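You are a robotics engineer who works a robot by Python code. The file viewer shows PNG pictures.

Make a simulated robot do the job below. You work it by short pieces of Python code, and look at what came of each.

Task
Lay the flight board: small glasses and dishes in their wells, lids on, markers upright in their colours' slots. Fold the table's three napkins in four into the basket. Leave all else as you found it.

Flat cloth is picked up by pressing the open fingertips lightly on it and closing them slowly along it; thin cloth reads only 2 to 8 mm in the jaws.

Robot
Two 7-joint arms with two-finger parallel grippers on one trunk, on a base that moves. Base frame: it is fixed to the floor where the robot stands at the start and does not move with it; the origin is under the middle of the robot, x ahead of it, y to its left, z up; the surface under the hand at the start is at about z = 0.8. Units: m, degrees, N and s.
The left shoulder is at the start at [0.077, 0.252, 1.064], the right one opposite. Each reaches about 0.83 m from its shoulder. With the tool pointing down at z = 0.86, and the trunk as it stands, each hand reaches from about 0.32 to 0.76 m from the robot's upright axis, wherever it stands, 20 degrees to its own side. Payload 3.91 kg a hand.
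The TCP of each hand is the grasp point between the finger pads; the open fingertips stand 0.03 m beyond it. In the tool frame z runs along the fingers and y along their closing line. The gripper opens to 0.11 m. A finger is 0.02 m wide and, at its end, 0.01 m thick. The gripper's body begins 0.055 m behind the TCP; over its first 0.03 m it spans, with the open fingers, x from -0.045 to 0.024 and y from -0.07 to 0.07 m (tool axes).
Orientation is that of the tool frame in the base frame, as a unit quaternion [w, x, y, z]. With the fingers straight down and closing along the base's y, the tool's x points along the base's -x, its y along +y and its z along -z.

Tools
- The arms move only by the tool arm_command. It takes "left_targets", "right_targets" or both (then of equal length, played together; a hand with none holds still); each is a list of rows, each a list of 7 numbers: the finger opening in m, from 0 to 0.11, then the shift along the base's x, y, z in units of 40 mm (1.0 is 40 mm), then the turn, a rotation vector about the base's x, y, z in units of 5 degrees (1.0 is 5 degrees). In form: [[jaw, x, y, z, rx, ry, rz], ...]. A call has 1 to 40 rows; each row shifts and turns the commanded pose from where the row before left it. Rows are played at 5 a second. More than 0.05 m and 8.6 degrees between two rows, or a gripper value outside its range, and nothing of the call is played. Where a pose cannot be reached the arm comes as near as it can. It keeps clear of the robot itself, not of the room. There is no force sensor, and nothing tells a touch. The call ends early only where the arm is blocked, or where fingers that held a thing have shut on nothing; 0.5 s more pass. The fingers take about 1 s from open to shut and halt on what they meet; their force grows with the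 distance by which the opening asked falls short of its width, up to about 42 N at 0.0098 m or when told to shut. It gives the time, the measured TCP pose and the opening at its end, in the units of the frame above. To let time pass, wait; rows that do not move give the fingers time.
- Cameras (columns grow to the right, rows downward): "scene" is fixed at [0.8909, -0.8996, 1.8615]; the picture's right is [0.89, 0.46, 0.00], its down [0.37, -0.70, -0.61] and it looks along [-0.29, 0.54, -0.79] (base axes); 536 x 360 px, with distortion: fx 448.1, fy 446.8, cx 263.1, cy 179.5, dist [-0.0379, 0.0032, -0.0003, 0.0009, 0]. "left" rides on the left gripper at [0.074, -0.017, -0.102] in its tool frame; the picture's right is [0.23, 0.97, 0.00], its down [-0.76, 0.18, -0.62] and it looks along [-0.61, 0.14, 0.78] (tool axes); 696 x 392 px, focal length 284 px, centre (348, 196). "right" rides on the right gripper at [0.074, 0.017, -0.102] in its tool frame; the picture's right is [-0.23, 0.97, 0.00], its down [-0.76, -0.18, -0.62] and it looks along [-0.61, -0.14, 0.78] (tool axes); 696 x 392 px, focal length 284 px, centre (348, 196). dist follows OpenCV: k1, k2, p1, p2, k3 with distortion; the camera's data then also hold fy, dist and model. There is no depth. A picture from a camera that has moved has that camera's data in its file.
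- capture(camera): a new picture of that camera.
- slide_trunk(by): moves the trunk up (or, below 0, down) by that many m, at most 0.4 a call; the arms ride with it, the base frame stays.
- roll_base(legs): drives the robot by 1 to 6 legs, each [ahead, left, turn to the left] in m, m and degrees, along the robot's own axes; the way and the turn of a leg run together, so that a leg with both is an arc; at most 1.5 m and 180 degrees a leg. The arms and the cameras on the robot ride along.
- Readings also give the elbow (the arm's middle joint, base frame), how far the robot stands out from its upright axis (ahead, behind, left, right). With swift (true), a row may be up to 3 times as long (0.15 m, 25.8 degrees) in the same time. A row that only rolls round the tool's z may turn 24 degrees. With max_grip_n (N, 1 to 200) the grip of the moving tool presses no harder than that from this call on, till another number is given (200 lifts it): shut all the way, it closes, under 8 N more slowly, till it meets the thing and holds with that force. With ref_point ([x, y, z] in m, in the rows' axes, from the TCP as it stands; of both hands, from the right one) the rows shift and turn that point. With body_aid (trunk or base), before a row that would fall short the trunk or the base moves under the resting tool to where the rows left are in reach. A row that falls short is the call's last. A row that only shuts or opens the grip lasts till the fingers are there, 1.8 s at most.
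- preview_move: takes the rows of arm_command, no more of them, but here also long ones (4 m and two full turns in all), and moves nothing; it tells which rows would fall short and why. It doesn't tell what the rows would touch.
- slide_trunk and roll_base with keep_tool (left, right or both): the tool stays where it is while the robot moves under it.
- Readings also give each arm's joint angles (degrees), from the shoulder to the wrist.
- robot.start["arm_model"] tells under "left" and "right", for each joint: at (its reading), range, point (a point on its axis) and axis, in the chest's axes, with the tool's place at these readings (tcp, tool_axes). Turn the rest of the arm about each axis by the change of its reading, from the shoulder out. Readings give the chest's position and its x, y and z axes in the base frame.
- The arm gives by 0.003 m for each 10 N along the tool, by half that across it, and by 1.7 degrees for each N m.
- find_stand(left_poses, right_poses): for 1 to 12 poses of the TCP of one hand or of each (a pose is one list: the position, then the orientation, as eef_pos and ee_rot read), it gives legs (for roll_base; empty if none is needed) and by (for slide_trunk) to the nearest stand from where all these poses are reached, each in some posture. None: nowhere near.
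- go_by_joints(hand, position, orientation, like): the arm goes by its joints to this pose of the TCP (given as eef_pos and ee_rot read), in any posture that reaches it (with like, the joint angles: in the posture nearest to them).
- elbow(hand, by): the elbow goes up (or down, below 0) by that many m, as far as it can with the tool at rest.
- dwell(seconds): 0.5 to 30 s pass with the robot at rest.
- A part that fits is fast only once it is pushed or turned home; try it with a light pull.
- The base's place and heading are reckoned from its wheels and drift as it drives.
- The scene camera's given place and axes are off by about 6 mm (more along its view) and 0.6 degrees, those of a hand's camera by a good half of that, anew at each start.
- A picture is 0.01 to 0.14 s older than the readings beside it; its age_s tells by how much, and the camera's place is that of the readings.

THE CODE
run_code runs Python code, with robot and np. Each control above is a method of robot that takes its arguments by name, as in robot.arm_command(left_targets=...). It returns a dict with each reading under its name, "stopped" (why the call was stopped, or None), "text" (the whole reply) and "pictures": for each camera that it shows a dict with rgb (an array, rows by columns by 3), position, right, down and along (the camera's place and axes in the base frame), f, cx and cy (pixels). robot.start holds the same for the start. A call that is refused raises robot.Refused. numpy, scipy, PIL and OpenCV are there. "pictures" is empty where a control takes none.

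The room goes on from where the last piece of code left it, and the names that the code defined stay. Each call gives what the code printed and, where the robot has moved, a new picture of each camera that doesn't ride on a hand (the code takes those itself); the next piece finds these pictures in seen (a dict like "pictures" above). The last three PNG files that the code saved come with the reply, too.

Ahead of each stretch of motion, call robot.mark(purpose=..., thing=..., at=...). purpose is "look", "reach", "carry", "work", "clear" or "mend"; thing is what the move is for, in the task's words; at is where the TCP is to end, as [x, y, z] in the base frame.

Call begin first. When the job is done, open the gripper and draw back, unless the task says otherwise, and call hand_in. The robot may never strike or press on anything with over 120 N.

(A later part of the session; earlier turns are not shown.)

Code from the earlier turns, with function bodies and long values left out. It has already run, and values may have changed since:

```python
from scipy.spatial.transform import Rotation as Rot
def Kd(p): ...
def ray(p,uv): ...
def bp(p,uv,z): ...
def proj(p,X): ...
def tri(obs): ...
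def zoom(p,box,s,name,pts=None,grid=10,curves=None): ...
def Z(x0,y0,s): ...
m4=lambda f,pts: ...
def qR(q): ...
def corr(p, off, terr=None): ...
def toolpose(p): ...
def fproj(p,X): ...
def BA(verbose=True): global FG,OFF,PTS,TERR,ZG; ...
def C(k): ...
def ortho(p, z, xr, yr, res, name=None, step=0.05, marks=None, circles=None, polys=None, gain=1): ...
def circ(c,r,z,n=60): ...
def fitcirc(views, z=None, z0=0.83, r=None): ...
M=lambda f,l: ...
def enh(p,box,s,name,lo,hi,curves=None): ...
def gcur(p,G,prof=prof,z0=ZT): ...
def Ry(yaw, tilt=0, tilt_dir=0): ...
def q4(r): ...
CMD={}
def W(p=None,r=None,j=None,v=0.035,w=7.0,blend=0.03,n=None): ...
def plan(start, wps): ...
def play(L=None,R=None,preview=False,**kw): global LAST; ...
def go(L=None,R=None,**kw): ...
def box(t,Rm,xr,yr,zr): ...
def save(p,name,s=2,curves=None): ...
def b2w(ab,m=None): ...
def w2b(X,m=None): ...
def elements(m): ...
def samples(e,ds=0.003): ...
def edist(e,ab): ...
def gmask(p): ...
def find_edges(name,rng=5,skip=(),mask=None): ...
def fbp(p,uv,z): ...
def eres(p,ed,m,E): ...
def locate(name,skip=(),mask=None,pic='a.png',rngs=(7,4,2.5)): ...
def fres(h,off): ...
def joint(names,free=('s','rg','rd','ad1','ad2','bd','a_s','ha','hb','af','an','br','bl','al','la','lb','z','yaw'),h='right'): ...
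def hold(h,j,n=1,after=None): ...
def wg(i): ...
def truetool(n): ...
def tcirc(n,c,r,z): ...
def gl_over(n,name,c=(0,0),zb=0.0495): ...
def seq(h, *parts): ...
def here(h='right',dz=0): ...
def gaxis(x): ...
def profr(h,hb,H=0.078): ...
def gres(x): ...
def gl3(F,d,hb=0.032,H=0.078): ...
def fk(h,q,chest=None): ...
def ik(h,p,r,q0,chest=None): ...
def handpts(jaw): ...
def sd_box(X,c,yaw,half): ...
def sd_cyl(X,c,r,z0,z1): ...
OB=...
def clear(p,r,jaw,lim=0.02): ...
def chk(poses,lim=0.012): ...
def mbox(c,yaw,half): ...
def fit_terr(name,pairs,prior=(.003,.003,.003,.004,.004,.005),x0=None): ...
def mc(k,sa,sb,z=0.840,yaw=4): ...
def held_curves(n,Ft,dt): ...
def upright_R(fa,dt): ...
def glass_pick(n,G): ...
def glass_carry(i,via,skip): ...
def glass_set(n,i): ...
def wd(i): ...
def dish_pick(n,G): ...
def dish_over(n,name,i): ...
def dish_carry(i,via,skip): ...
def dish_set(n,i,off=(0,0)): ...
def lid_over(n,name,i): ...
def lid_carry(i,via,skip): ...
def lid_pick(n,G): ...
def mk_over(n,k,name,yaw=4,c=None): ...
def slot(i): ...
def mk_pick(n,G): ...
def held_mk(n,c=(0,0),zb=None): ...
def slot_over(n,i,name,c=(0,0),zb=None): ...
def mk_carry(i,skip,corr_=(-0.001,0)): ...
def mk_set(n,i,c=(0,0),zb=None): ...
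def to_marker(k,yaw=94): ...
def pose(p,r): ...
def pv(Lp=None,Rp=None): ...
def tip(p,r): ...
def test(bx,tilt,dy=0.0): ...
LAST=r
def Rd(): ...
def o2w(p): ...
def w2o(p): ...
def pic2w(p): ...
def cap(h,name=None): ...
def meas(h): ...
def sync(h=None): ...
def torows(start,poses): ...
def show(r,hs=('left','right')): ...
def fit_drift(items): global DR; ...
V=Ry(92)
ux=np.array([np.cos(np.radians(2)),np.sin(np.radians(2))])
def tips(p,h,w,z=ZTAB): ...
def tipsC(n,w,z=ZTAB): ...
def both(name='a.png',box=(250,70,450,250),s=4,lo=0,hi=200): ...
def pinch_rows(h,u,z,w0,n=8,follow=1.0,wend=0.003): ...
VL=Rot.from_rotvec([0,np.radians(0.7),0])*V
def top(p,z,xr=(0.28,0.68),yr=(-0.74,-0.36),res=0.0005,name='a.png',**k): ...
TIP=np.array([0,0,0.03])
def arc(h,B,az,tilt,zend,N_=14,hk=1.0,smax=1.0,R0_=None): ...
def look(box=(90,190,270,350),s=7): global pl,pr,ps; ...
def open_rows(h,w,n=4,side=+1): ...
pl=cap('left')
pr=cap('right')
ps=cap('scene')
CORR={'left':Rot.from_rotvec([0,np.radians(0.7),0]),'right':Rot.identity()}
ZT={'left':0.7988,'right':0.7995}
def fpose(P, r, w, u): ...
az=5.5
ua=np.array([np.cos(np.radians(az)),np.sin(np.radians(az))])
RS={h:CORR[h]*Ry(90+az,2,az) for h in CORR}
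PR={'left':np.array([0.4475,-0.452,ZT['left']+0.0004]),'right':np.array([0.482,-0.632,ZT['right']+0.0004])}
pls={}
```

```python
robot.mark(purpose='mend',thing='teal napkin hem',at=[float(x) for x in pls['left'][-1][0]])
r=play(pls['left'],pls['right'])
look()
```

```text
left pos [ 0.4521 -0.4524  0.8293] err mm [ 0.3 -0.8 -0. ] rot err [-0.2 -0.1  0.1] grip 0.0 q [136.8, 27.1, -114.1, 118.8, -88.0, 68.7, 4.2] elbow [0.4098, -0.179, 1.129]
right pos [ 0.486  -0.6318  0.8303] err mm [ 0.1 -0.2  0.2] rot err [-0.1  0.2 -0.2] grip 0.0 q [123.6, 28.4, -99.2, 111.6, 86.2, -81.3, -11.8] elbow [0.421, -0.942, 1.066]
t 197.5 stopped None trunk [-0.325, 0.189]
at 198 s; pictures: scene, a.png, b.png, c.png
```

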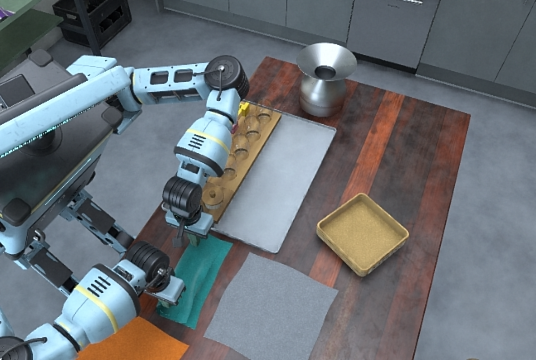

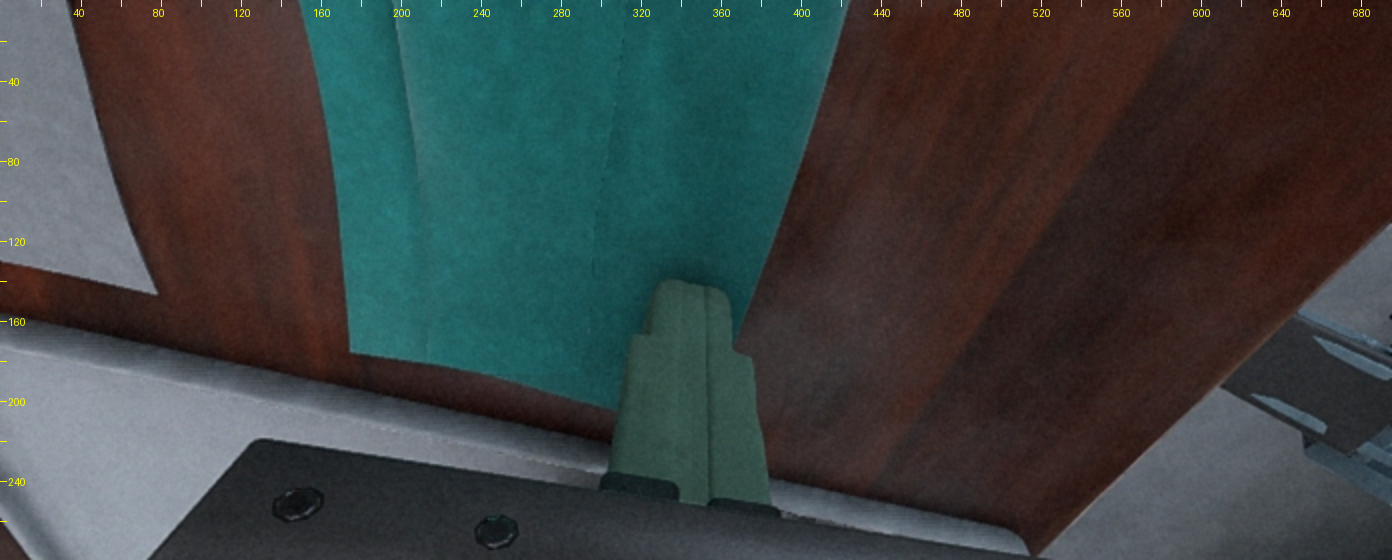

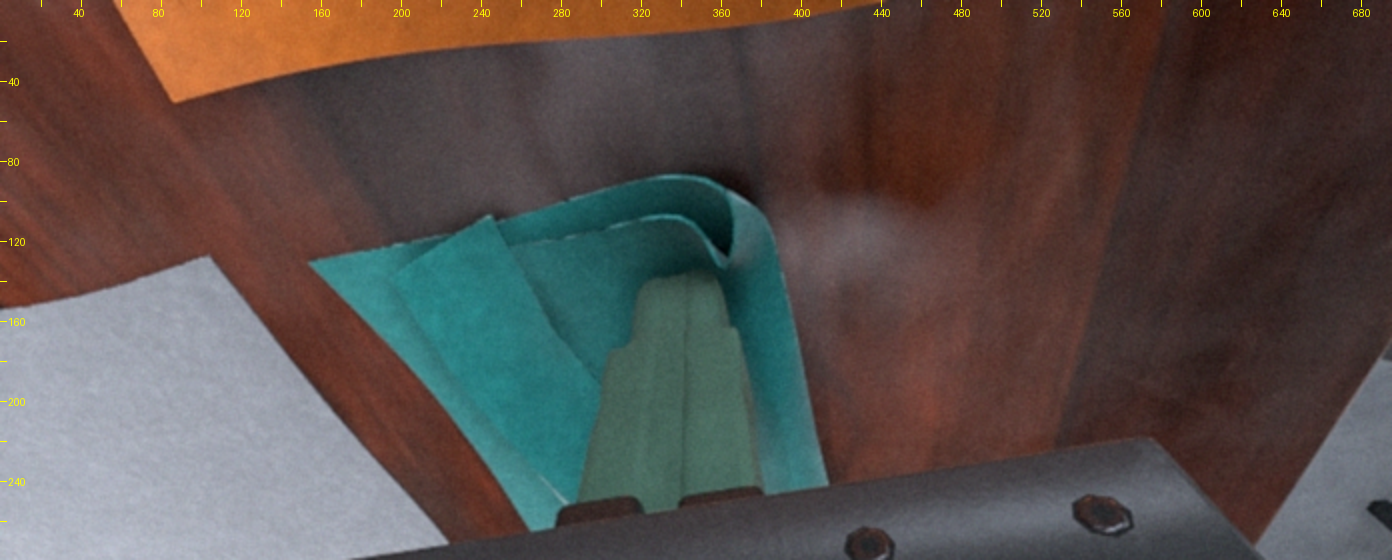

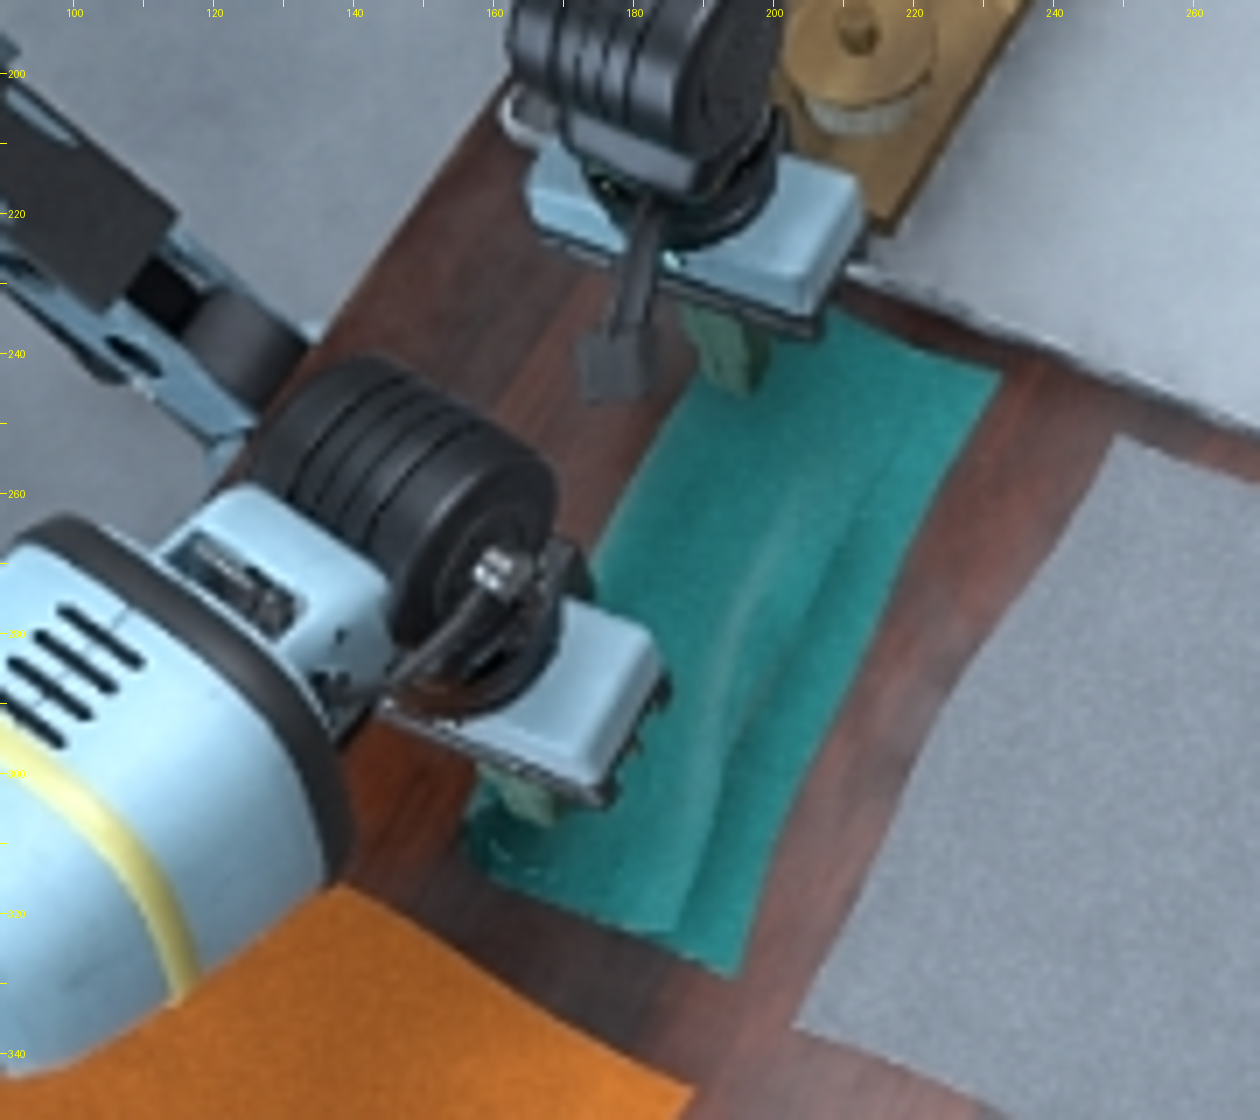

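```python
def enh2(p,box,s,name,ch=1):
    x0,y0,x1,y1=box; g=p['rgb'][y0:y1,x0:x1].astype(float)
    lo,hi=np.percentile(g[...,ch],[2,99.5]); enh(p,box,s,name,lo*0.8,hi*1.1)
enh2(pl,(150,0,430,220),4,'a.png'); enh2(pr,(140,60,420,280),4,'b.png')
top(ps,0.7985,(0.38,0.64),(-0.70,-0.38),0.0004,'c.png')
z=0.801
print('L free',np.round(bp(pl,np.array([(295,185),(297,120),(310,30)]),z),3).tolist())
print('L hemfold',np.round(bp(pl,np.array([(213,178),(210,110),(198,0)]),z),3).tolist())
print('L lower',np.round(bp(pl,np.array([(174,175),(150,0)]),0.798),3).tolist())
print('R free',np.round(bp(pr,np.array([(245,107),(275,165),(299,190)]),z),3).tolist())
print('R hemfold',np.round(bp(pr,np.array([(198,138),(225,185),(283,250)]),z),3).tolist())
print('R lower',np.round(bp(pr,np.array([(154,130),(263,262)]),0.798),3).tolist())
```

```text
L free [[0.473, -0.429, 0.801], [0.48, -0.468, 0.801], [0.483, -0.507, 0.801]]
L hemfold [[0.518, -0.418, 0.801], [0.521, -0.459, 0.801], [0.526, -0.503, 0.801]]
L lower [[0.54, -0.41, 0.798], [0.546, -0.496, 0.798]]
R free [[0.527, -0.663, 0.801], [0.522, -0.631, 0.801], [0.514, -0.613, 0.801]]
R hemfold [[0.556, -0.65, 0.801], [0.554, -0.621, 0.801], [0.537, -0.565, 0.801]]
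R lower [[0.578, -0.656, 0.798], [0.557, -0.55, 0.798]]
at 198 s; pictures: a.png, b.png, c.png
```

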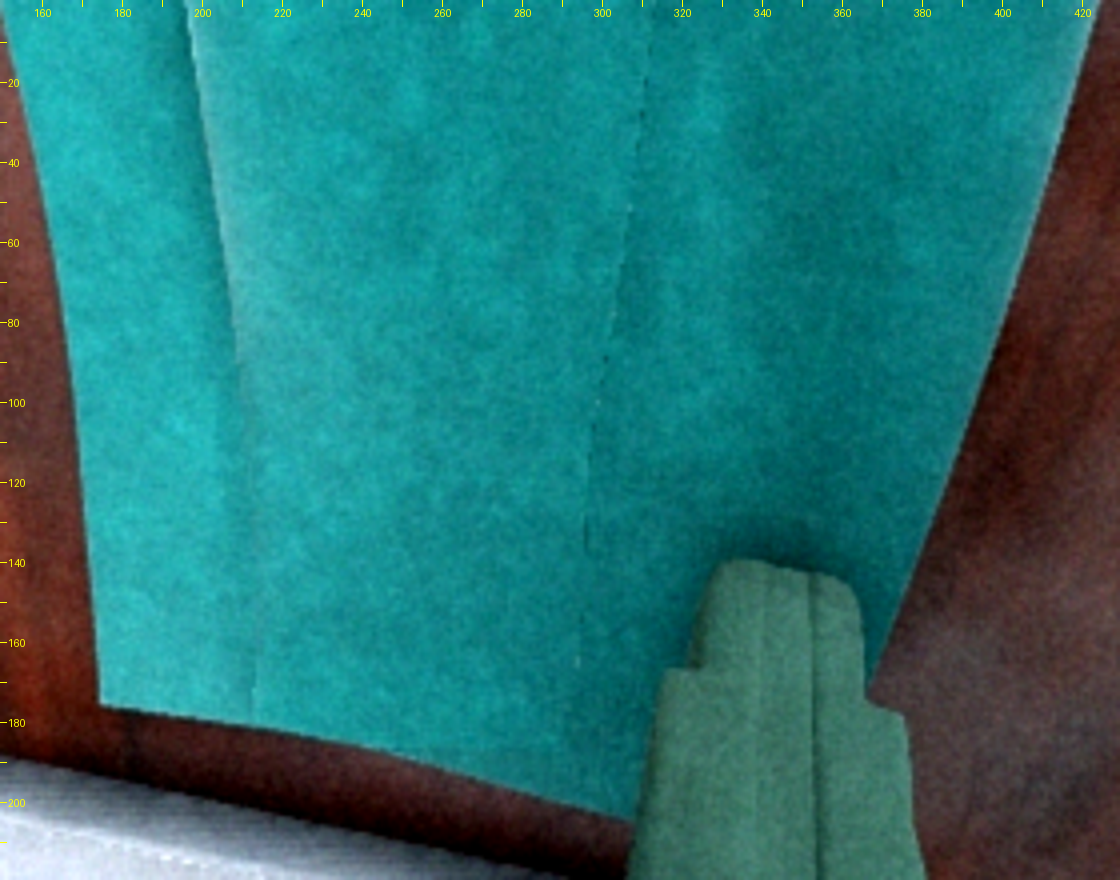

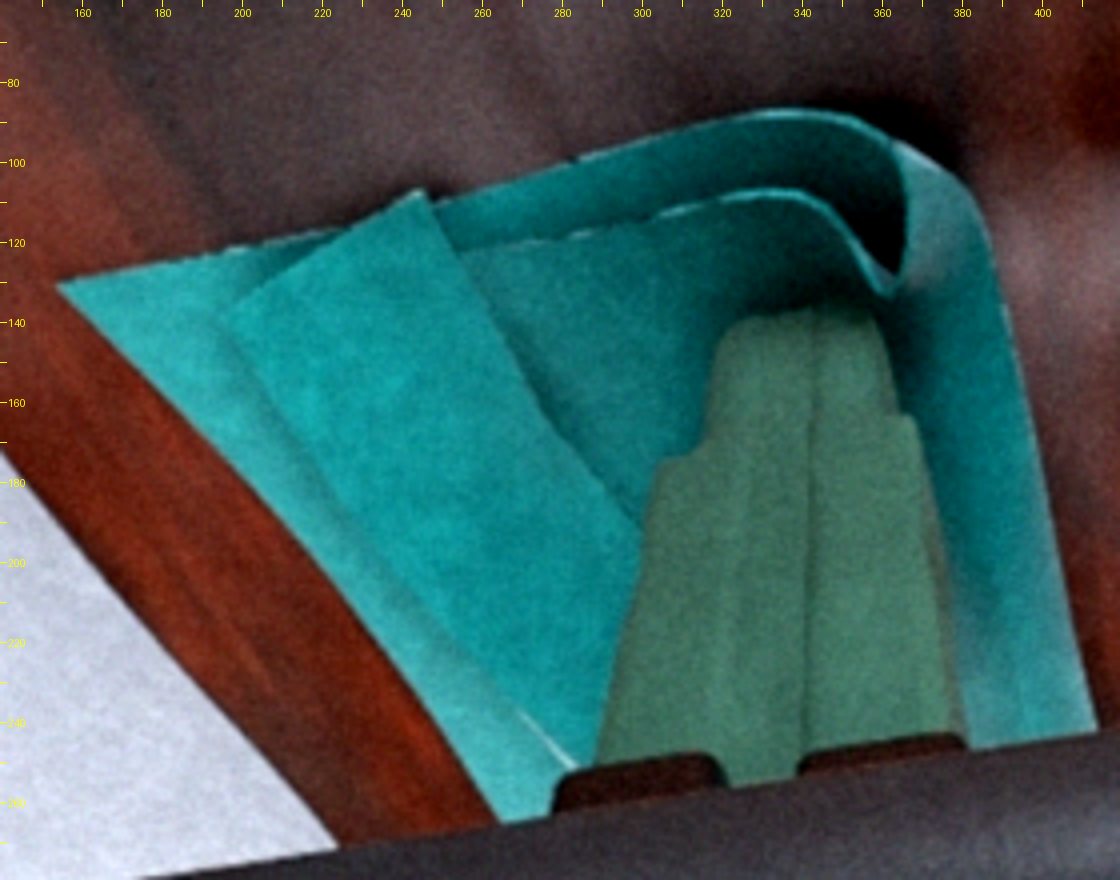

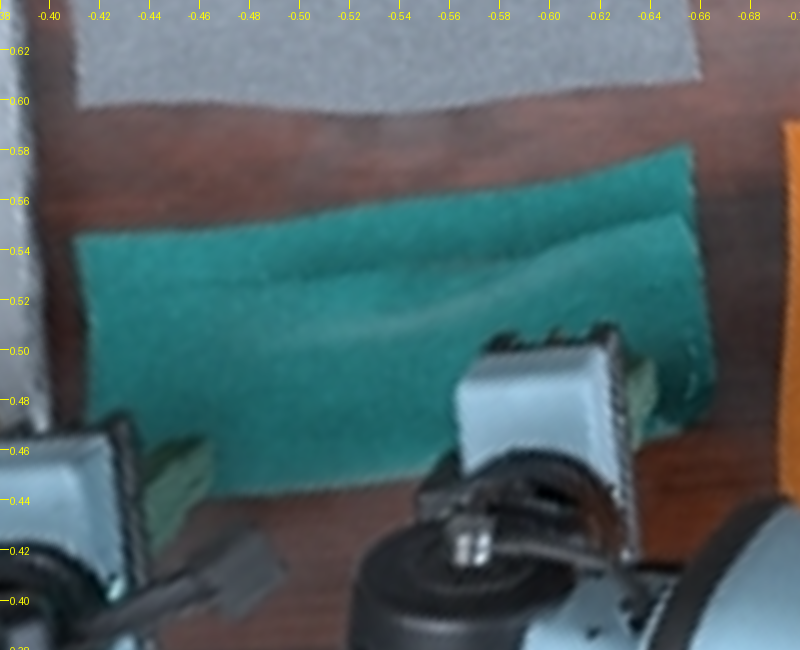

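```python
RS2={h:CORR[h]*Ry(90+az,0.4,az) for h in CORR}
PR2={'left':PR['left']-[0,0,0.0016],'right':PR['right']-[0,0,0.0012]}
def sweep(h,ws):
    return [(fpose(PR2[h],RS2[h],w,-ua),RS2[h],w) for w in ws]
wl=[0.0,0.0]+list(np.linspace(0.006,0.045,7)); wr=[0.0,0.0]+list(np.linspace(0.007,0.052,7))
robot.mark(purpose='mend',thing='teal napkin hem',at=[float(x) for x in sweep('left',[0.1])[0][0]])
r=play(sweep('left',wl),sweep('right',wr))
look()
```

```text
left pos [ 0.4739 -0.4504  0.8285] err mm [-1.1 -1.   1. ] rot err [-0.4 -0.2 -0.2] grip 0.0448 q [135.5, 27.2, -113.4, 113.4, -85.3, 69.4, -1.9] elbow [0.4108, -0.178, 1.1229]
right pos [ 0.5118 -0.6291  0.8292] err mm [-0.8 -0.   0.3] rot err [-0.   0.2  0.2] grip 0.0516 q [122.8, 26.6, -98.4, 104.4, 88.5, -82.0, -17.7] elbow [0.4249, -0.9321, 1.0621]
t 199.8 stopped None trunk [-0.325, 0.189]
at 200 s; pictures: scene, a.png, b.png, c.png
```

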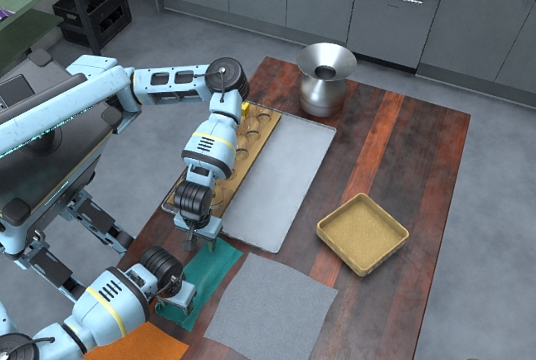

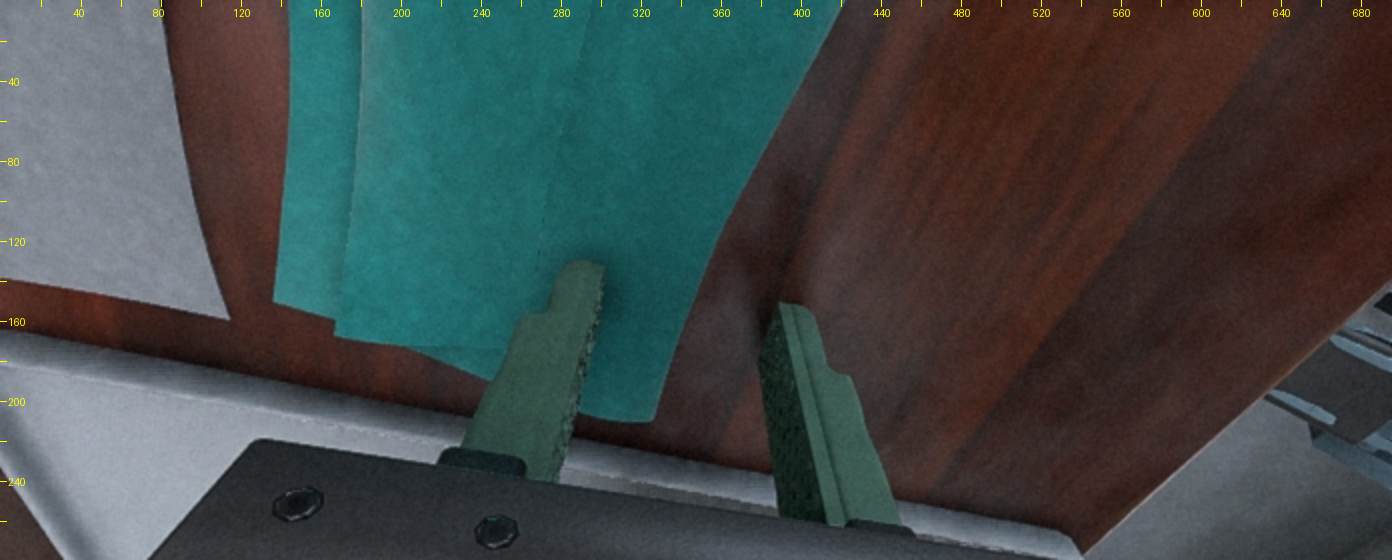

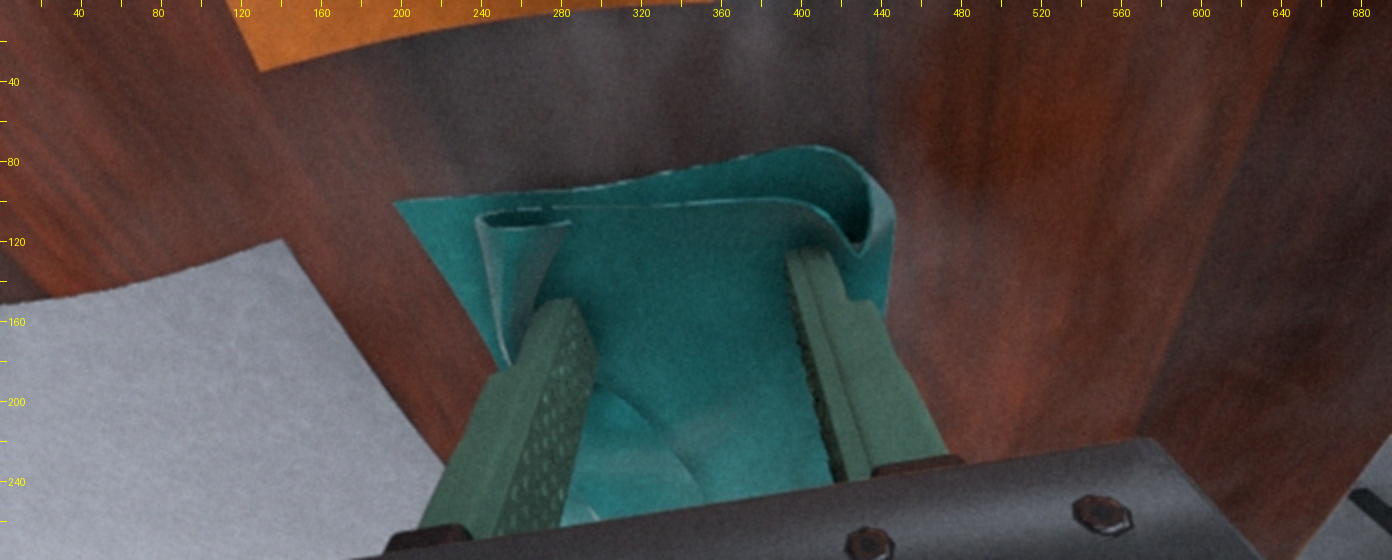

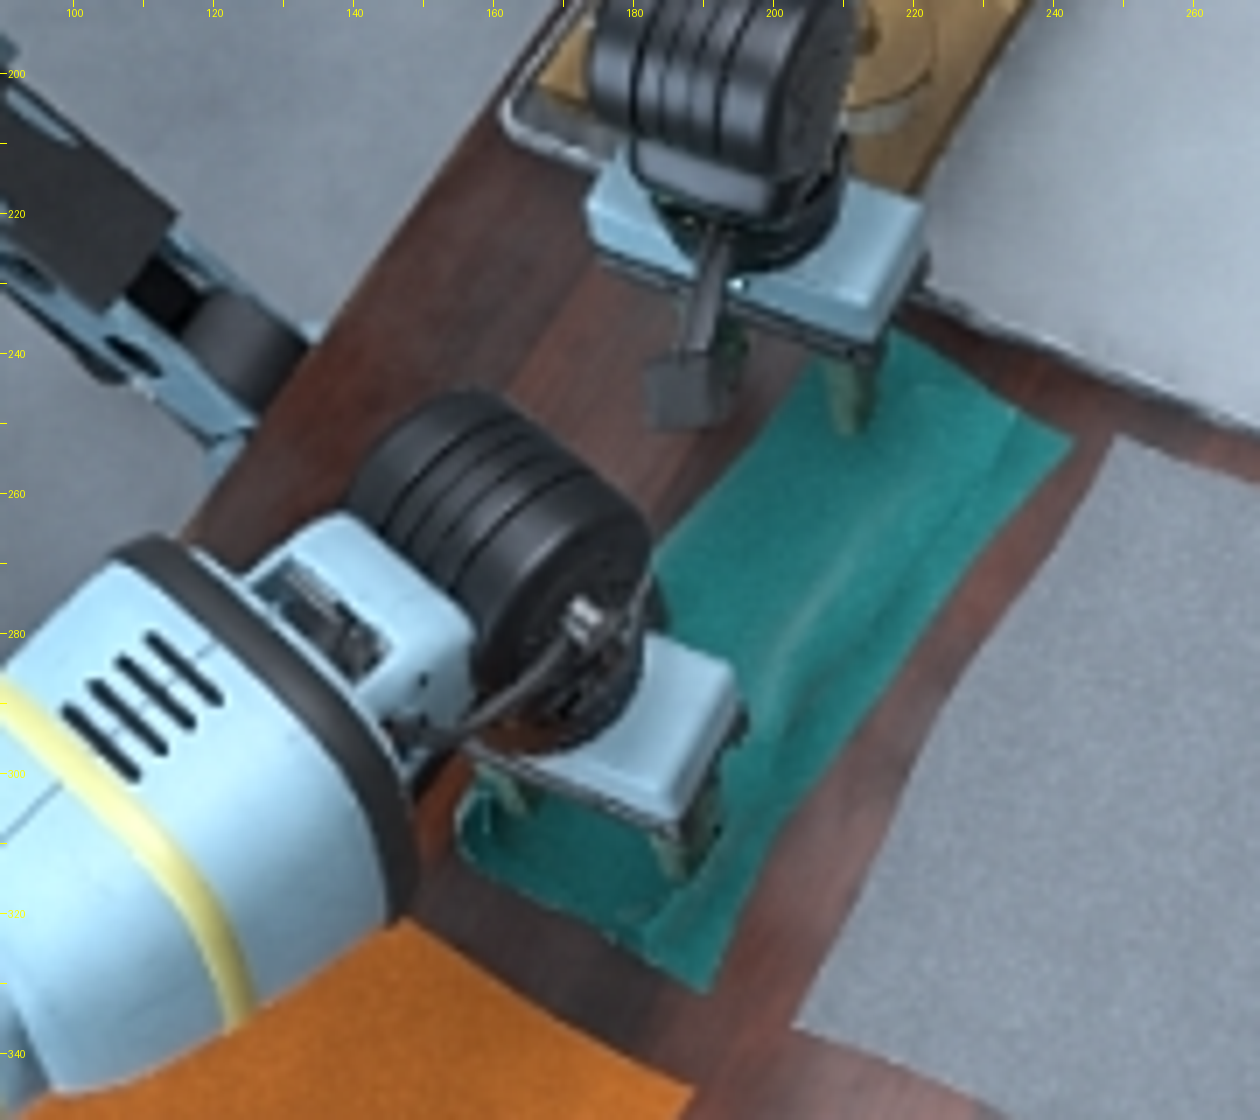

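```python
r=play(None,sweep('right',list(np.linspace(0.058,0.100,8))))
look()
```

```text
right pos [ 0.5361 -0.6276  0.8294] err mm [-0.4 -0.9  0.3] rot err [-0.1 -0.   0.1] grip 0.0996 q [122.4, 25.0, -97.8, 98.8, 88.7, -82.4, -21.5] elbow [0.4281, -0.9241, 1.0601]
t 201.6 stopped None trunk [-0.325, 0.189]
at 202 s; pictures: scene, a.png, b.png, c.png
```

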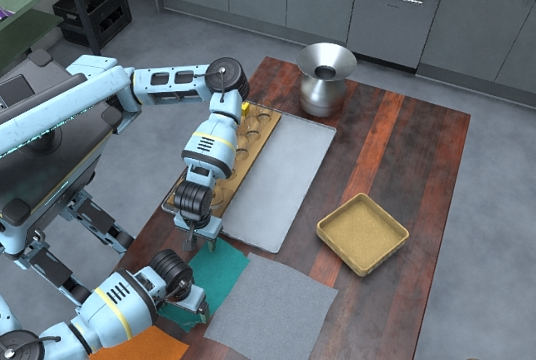

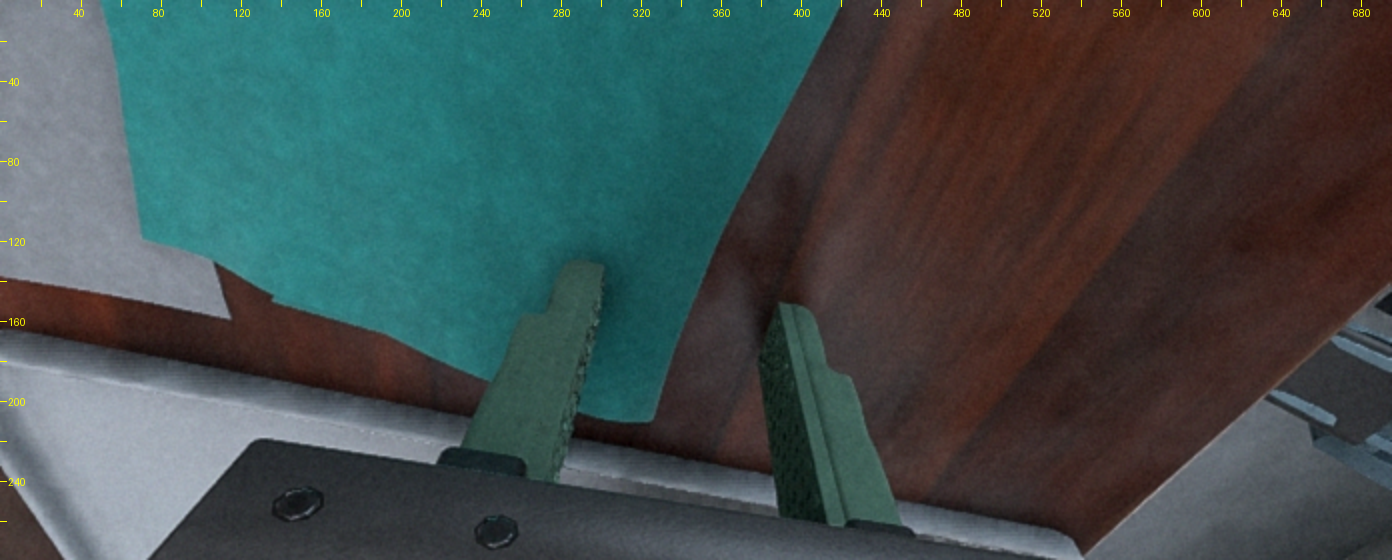

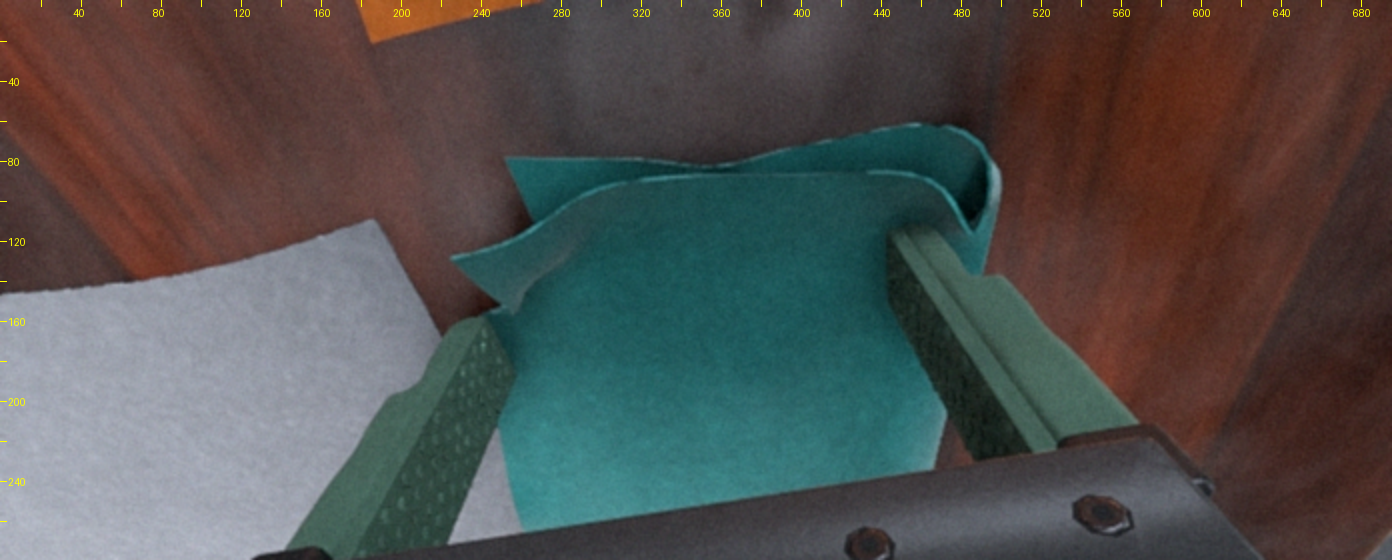

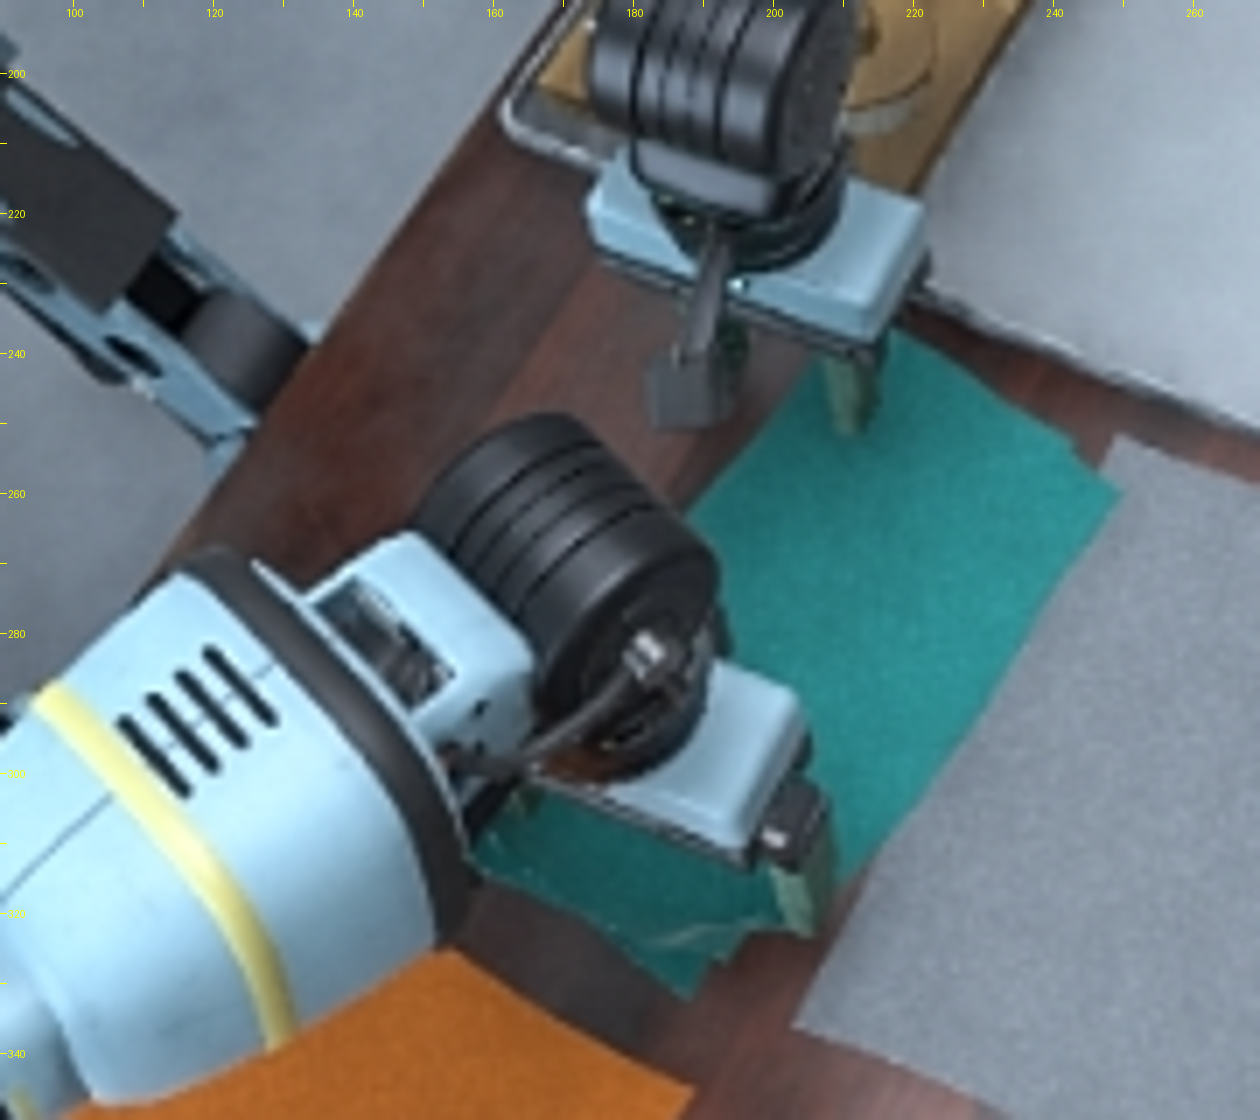

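```python
print('L top corner',bp(pl,(70,119),0.801),'lower',bp(pl,(135,150),0.799),'fold',bp(pl,(326,208),0.800),bp(pl,(418,0),0.803))
print('R top corner',bp(pr,(225,128),0.812),'lower',bp(pr,(252,78),0.799),'fold',bp(pr,(490,80),0.803),bp(pr,(467,232),0.803),'far',bp(pr,(261,264),0.801))
top(ps,0.7985,(0.40,0.68),(-0.70,-0.38),0.0004,'c.png')
for h in ('left','right'):
    print([j['range'] for j in robot.start['arm_model'][h]['joints']] if 'joints' in robot.start['arm_model'][h] else robot.start['arm_model'][h])
print(LAST['text'])
```

```text
L top corner [ 0.6043 -0.4328  0.801 ] lower [ 0.5782 -0.4226  0.799 ] fold [ 0.4727 -0.4158  0.8   ] [ 0.4681 -0.5274  0.803 ]
R top corner [ 0.5821 -0.6546  0.812 ] lower [ 0.5684 -0.6698  0.799 ] fold [ 0.4697 -0.6573  0.803 ] [ 0.4679 -0.5674  0.803 ] far [ 0.6038 -0.5501  0.801 ]
{'at': [149.15, 10.25, -90.14, 84.39, -63.69, 97.4, -104.1], 'range': [[-66.0, 170.0], [-23.0, 147.0], [-147.0, 147.0], [2.0, 144.0], [-164.0, 164.0], [-115.0, 115.0], [-172.0, 172.0]], 'point': [[0.02, 0.182, 0.0], [0.02, 0.252, 0.0], [0.0704, 0.2698, 0.0843], [0.1908, 0.2817, 0.2857], [0.2195, 0.1954, 0.3334], [0.2492, -0.0056, 0.3822], [0.2783, -0.0053, 0.3355]], 'axis': [[0.0, -1.0, 0.0], [-0.8585, 0.0, 0.5129], [-0.5047, -0.178, -0.8448], [0.8583, 0.0023, -0.5132], [-0.1422, 0.9619, -0.2334], [0.8225, 0.246, 0.5128], [-0.5279, -0.0057, 0.8493]], 'slides': [False, False, False, False, False, False, False], 'tcp': [0.3495, -0.0045, 0.2208], 'tool_axes': [[-0.8493, -0.0025, -0.5279], [-0.0051, 1.0, 0.0036], [0.5279, 0.0057, -0.8493]]}
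{'at': [138.69, 67.41, -88.69, 131.53, 106.06, -98.16, 65.32], 'range': [[-66.0, 170.0], [-23.0, 147.0], [-147.0, 147.0], [2.0, 144.0], [-164.0, 164.0], [-115.0, 115.0], [-172.0, 172.0]], 'point': [[0.02, -0.182, 0.0], [0.02, -0.252, 0.0], [0.0453, -0.3442, 0.0288], [0.1222, -0.5477, 0.1173], [0.1667, -0.4724, 0.1712], [0.2242, -0.2845, 0.242], [0.2533, -0.2845, 0.1953]], 'axis': [[0.0, -1.0, 0.0], [0.7511, 0.0, -0.6602], [0.2536, -0.9233, 0.2885], [-0.7648, -0.0088, 0.6442], [0.2752, 0.8996, 0.339], [0.7713, -0.4171, 0.4807], [0.529, 0.0003, -0.8486]], 'slides': [False, False, False, False, False, False, False], 'tcp': [0.3247, -0.2844, 0.0807], 'tool_axes': [[-0.8486, -0.0005, -0.529], [-0.0006, 1.0, -0.0001], [0.529, 0.0003, -0.8486]]}
t: 201.6
left_eef_pos: [0.4774, -0.4621, 0.8285]
left_ee_rot: [0.002, 0.741, -0.672, 0.001]
left_grip_width: 0.0448
left_joint angles: [135.5, 27.2, -113.4, 113.4, -85.4, 69.5, -1.9]
left_elbow: [0.4108, -0.178, 1.1229]
right_eef_pos: [0.5403, -0.6392, 0.8294]
right_ee_rot: [-0.002, 0.742, -0.67, 0.003]
right_grip_width: 0.0996
right_joint angles: [122.4, 25.0, -97.8, 98.8, 88.7, -82.4, -21.5]
right_elbow: [0.4281, -0.9241, 1.0601]
right joints allow a turn about the tool's z of: [190.0, -150.0]
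trunk travel left (down, up): [-0.325, 0.189]
robot x, y, heading: [0.0353, -0.5591, 0.4]
stands out: [0.57, 0.31, 0.45, 0.43]
chest position: [0.0938, -0.5606, 1.0739]
chest axes: [[0.8465, 0.0061, -0.5324], [-0.0072, 1.0, 0.0001], [0.5324, 0.0038, 0.8465]]
at 202 s; pictures: c.png
```

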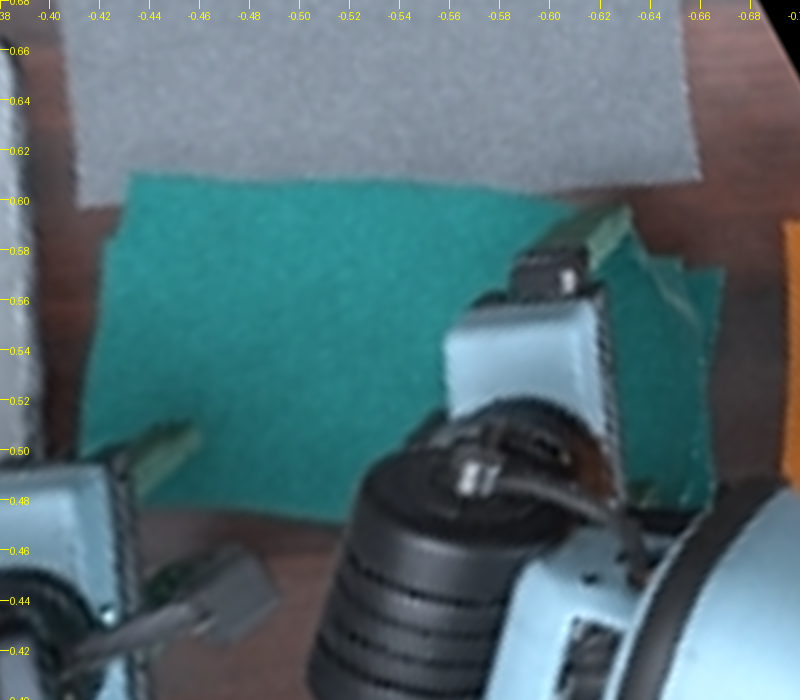

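```python
def uvec(a): return np.array([np.cos(np.radians(a)),np.sin(np.radians(a)),0.0])
def form(c,al,s,tau,lean=0.0,j=0.0,flipL=True,dz=(0,0)):
    # c: midpoint of the two fingertip pairs; al: azimuth right->left; lean: fingertips lean toward azimuth al-90
    d=uvec(al); Rl=Rot.from_rotvec(-d*np.radians(lean)); out={}
    for h,sg,z in (('left',1,dz[0]),('right',-1,dz[1])):
        yaw=al+(180 if (h=='left' and flipL) else 0)
        r=Rl*Ry(yaw,tau,al+(180 if sg>0 else 0))
        out[h]=(np.array(c,float)+sg*s/2*d+[0,0,z]-r.apply(TIP),r,j)
    return out
f=form([0.5,0,0.9],67.5,0.078,0,25); print(f['right'][1].apply([0,0,1]))
def pvf(fs,base=None):
    # preview formations as if the base stood at 'base' (x,y)
    b0=np.array([0.0315,-0.5453,0]); sh=np.zeros(3) if base is None else b0-np.r_[base,0]
    return pv([(f['left'][0]+sh,f['left'][1]) for f in fs],[(f['right'][0]+sh,f['right'][1]) for f in fs])
mid={'left':(CMD['left'][0]+[0.06,0,0.07],Ry(135),0),'right':(CMD['right'][0]+[-0.04,-0.02,0.07],Ry(45),0)}
for tau in (6,8,10,13):
    print(tau,pvf([mid,form([0.523,-0.543,0.86],-3,0.078,tau),form([0.523,-0.543,0.80],-3,0.078,tau),form([0.523,-0.543,0.97],-3,0.078,tau)]))
```

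```text
[ 0.3904 -0.1617 -0.9063]
6 every row is in reach
8 every row is in reach
10 every row is in reach
13 every row is in reach
at 202 s; pictures: scene
```

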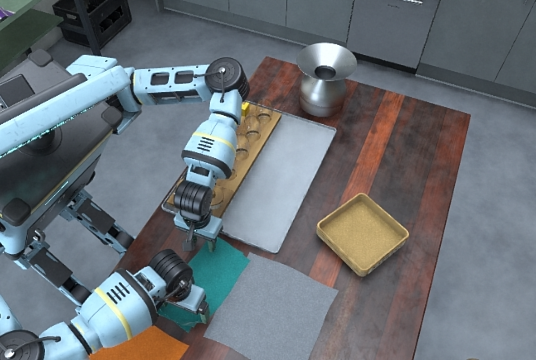

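```python
for s,tau in ((0.02,0),(0.06,0),(0.078,0),(0.078,3),(0.095,0),(0.11,0)):
    print(s,tau,pvf([mid,form([0.523,-0.543,0.86],-3,s,tau),form([0.523,-0.543,0.80],-3,s,tau)])[:400])
BC=np.array([0.84,-0.226,0]); nb=uvec(-22.5)
for base in ((0.17,-0.30),(0.19,-0.30),(0.19,-0.34)):
  for lean in (25,35):
    fs=[mid,form([0.523,-0.543,0.97],-3,0.078,8)]
    b0=np.array([0.0315,-0.5453,0]); sh=b0-np.r_[base,0]
    fs+=[form(BC+sh-0.06*nb+[0,0,0.98],35,0.078,8,lean/2),form(BC+sh+0.07*nb+[0,0,0.97],67.5,0.078,8,lean),form(BC+sh+0.07*nb+[0,0,0.91],67.5,0.078,8,lean),form(BC+sh+0.01*nb+[0,0,0.86],67.5,0.078,8,lean),form(BC+sh-0.045*nb+[0,0,0.815],67.5,0.078,8,lean)]
    print(base,lean,pvf(fs)[:500])
```

```text
0.02 0 left hand would fall short: row 2 (row 2: the arm would meet the other arm; short by 0.025 m and 11.0 degrees; another posture of the arm reaches the last pose; with body_aid the robot looks for a place from which the rows are in reach)
right hand would fall short: row 2 (row 2: the arm would meet the other arm; short by 0.043 m and 20.0 degrees; the last pose is in reach with the trunk moved by 0
0.06 0 left hand would fall short: row 2 (row 2: the arm would meet the other arm; short by 0.025 m and 11.0 degrees; another posture of the arm reaches the last pose; with body_aid the robot looks for a place from which the rows are in reach)
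right hand would fall short: row 2 (row 2: the arm would meet the other arm; short by 0.034 m and 16.0 degrees; the last pose is in reach with the trunk moved by 0
0.078 0 left hand would fall short: row 3 (row 3: the arm would meet the other arm; short by 0.021 m and 0.0 degrees; another posture of the arm reaches the last pose; with body_aid the robot looks for a place from which the rows are in reach)
right hand would fall short: row 2, 3 (row 2: the arm would meet the other arm; short by 0.018 m and 8.0 degrees; the last pose is in reach with the trunk moved by 
0.078 3 every row is in reach
0.095 0 every row is in reach
0.11 0 every row is in reach
(0.17, -0.3) 25 every row is in reach
(0.17, -0.3) 35 every row is in reach
(0.19, -0.3) 25 every row is in reach
(0.19, -0.3) 35 every row is in reach
(0.19, -0.34) 25 right hand would fall short: row 3, 4 (row 3: the arm would meet the robot's body; short by 0.025 m and 6.0 degrees; the last pose is in reach with the trunk moved by -0.15 m; with body_aid the robot looks for a place from which the rows are in reach)
(0.19, -0.34) 35 right hand would fall short: row 3, 4 (row 3: the arm would meet the robot's body; short by 0.035 m and 9.0 degrees; the last pose is in reach with the trunk moved by -0.2 m; with body_aid the robot looks for a place from which the rows are in reach)
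at 202 s; pictures: scene
```

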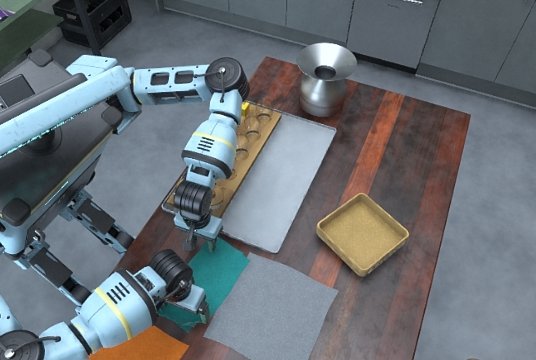

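```python
fh=form([0.523,-0.543,0.80],-3,0.080,7,0,0.044)
robot.mark(purpose='reach',thing='teal napkin, middle line for second fold',at=[float(x) for x in fh['left'][0]])
L=plan(CMD['left'],[W(CMD['left'][0]+[0,0,0.03],Ry(100),0.044,n=1.5,blend=0.015),W([0.565,-0.455,0.915],Ry(150,3,177),0.044,n=6.5)])
R=plan(CMD['right'],[W(CMD['right'][0]+[0,0,0.03],Ry(90),0.10,n=1.5,blend=0.015),W([0.475,-0.64,0.915],Ry(40,3,-3),0.044,n=6.5)])
chk(L);chk(R)
r=play(L,R,preview=True)
if 'every row' in r['text']:
    r=play(L,R)
    pl=cap('left');pr=cap('right');ps=cap('scene')
    top(pl,0.800,(0.40,0.68),(-0.70,-0.38),0.0004,'a.png');top(pr,0.800,(0.40,0.68),(-0.70,-0.38),0.0004,'b.png');top(ps,0.7985,(0.40,0.68),(-0.70,-0.38),0.0004,'c.png')
```

```text
clearances mm {}
clearances mm {}
every row is in reach
left pos [ 0.5651 -0.4556  0.9163] err mm [ 0.1 -0.6  1.3] rot err [-0.2 -0.1 -0. ] grip 0.0448 q [142.5, 21.1, -111.1, 89.7, -68.0, 78.6, 32.2] elbow [0.413, -0.2122, 1.1632]
right pos [ 0.4748 -0.6409  0.9148] err mm [-0.2 -0.9 -0.2] rot err [ 0.1 -0.1 -0.1] grip 0.044 q [132.6, 30.9, -94.2, 115.7, 95.4, -87.0, 44.6] elbow [0.41, -0.9561, 1.1151]
t 203.8 stopped None trunk [-0.325, 0.189]
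at 204 s; pictures: scene, a.png, b.png, c.png
```

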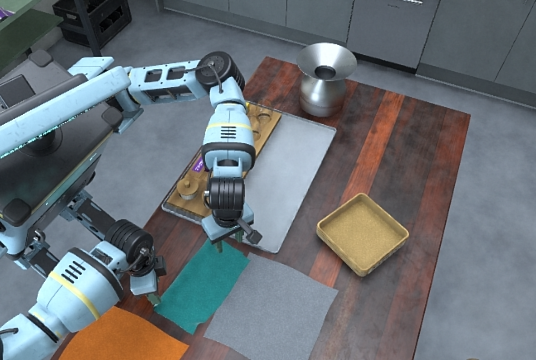

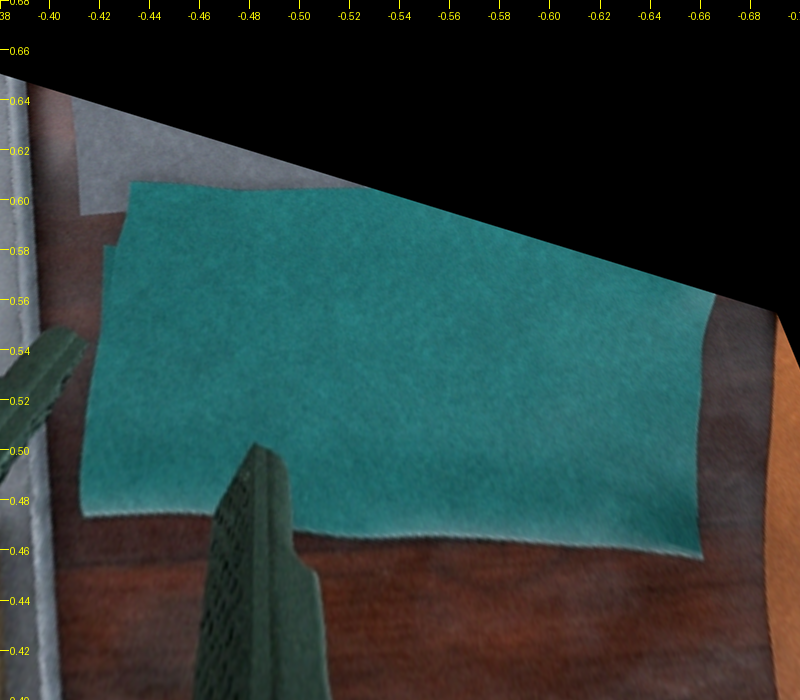

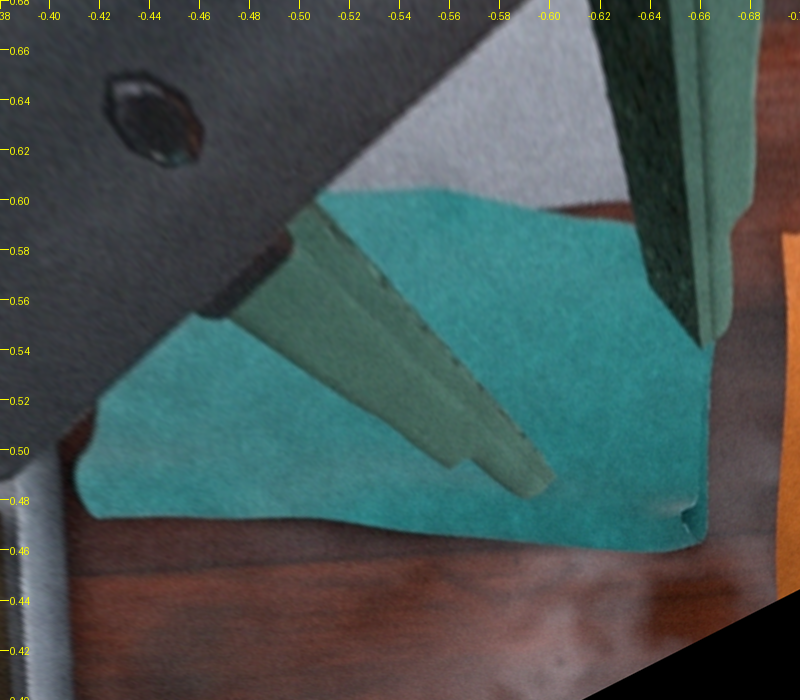

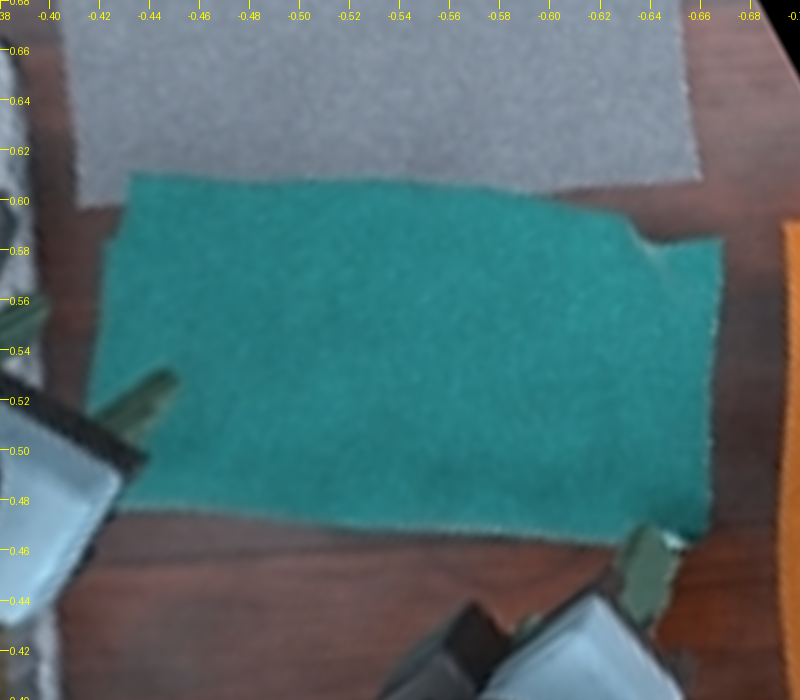

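```python
ALT=-4.3; CT=np.array([0.523,-0.5422,0.0]); SS=0.080; TAU=7
def press_form(c,al,s,tau,j,depth,flipL=True):
    e=0.01*np.sin(np.radians(tau))-depth
    return form([c[0],c[1],0],al,s,tau,0,j,flipL,dz=(ZT['left']+e,ZT['right']+e))
fp=press_form(CT,ALT,SS,TAU,0.044,0.003)
P={}
for h,sg in (('left',1),('right',-1)):
    p,r_,j=fp[h]
    P[h]=plan(CMD[h],[W(p+sg*uvec(ALT)*0.008+[0,sg*0.008,0.045],r_,j,n=5,blend=0.02),W(p+[0,0,0.010],n=3,blend=0.004),W(p,n=3)])
    chk(P[h])
r=play(P['left'],P['right'],preview=True)
if 'every row' in r['text']:
    r=play(P['left'],P['right']); look()
```

```text
clearances mm {}
clearances mm {}
every row is in reach
Traceback (most recent call last):
  File "code99", line 13, in <module>
    r=play(P['left'],P['right']); look()
  File "code12", line 61, in play
    r=robot.arm_command(**{h+'_targets':torows(CMD[h],ps[h][i:i+40]) for h in ps},**kw); LAST=r
Refused: row 1 steps farther than a row can; nothing moved
at 204 s; pictures: scene
```

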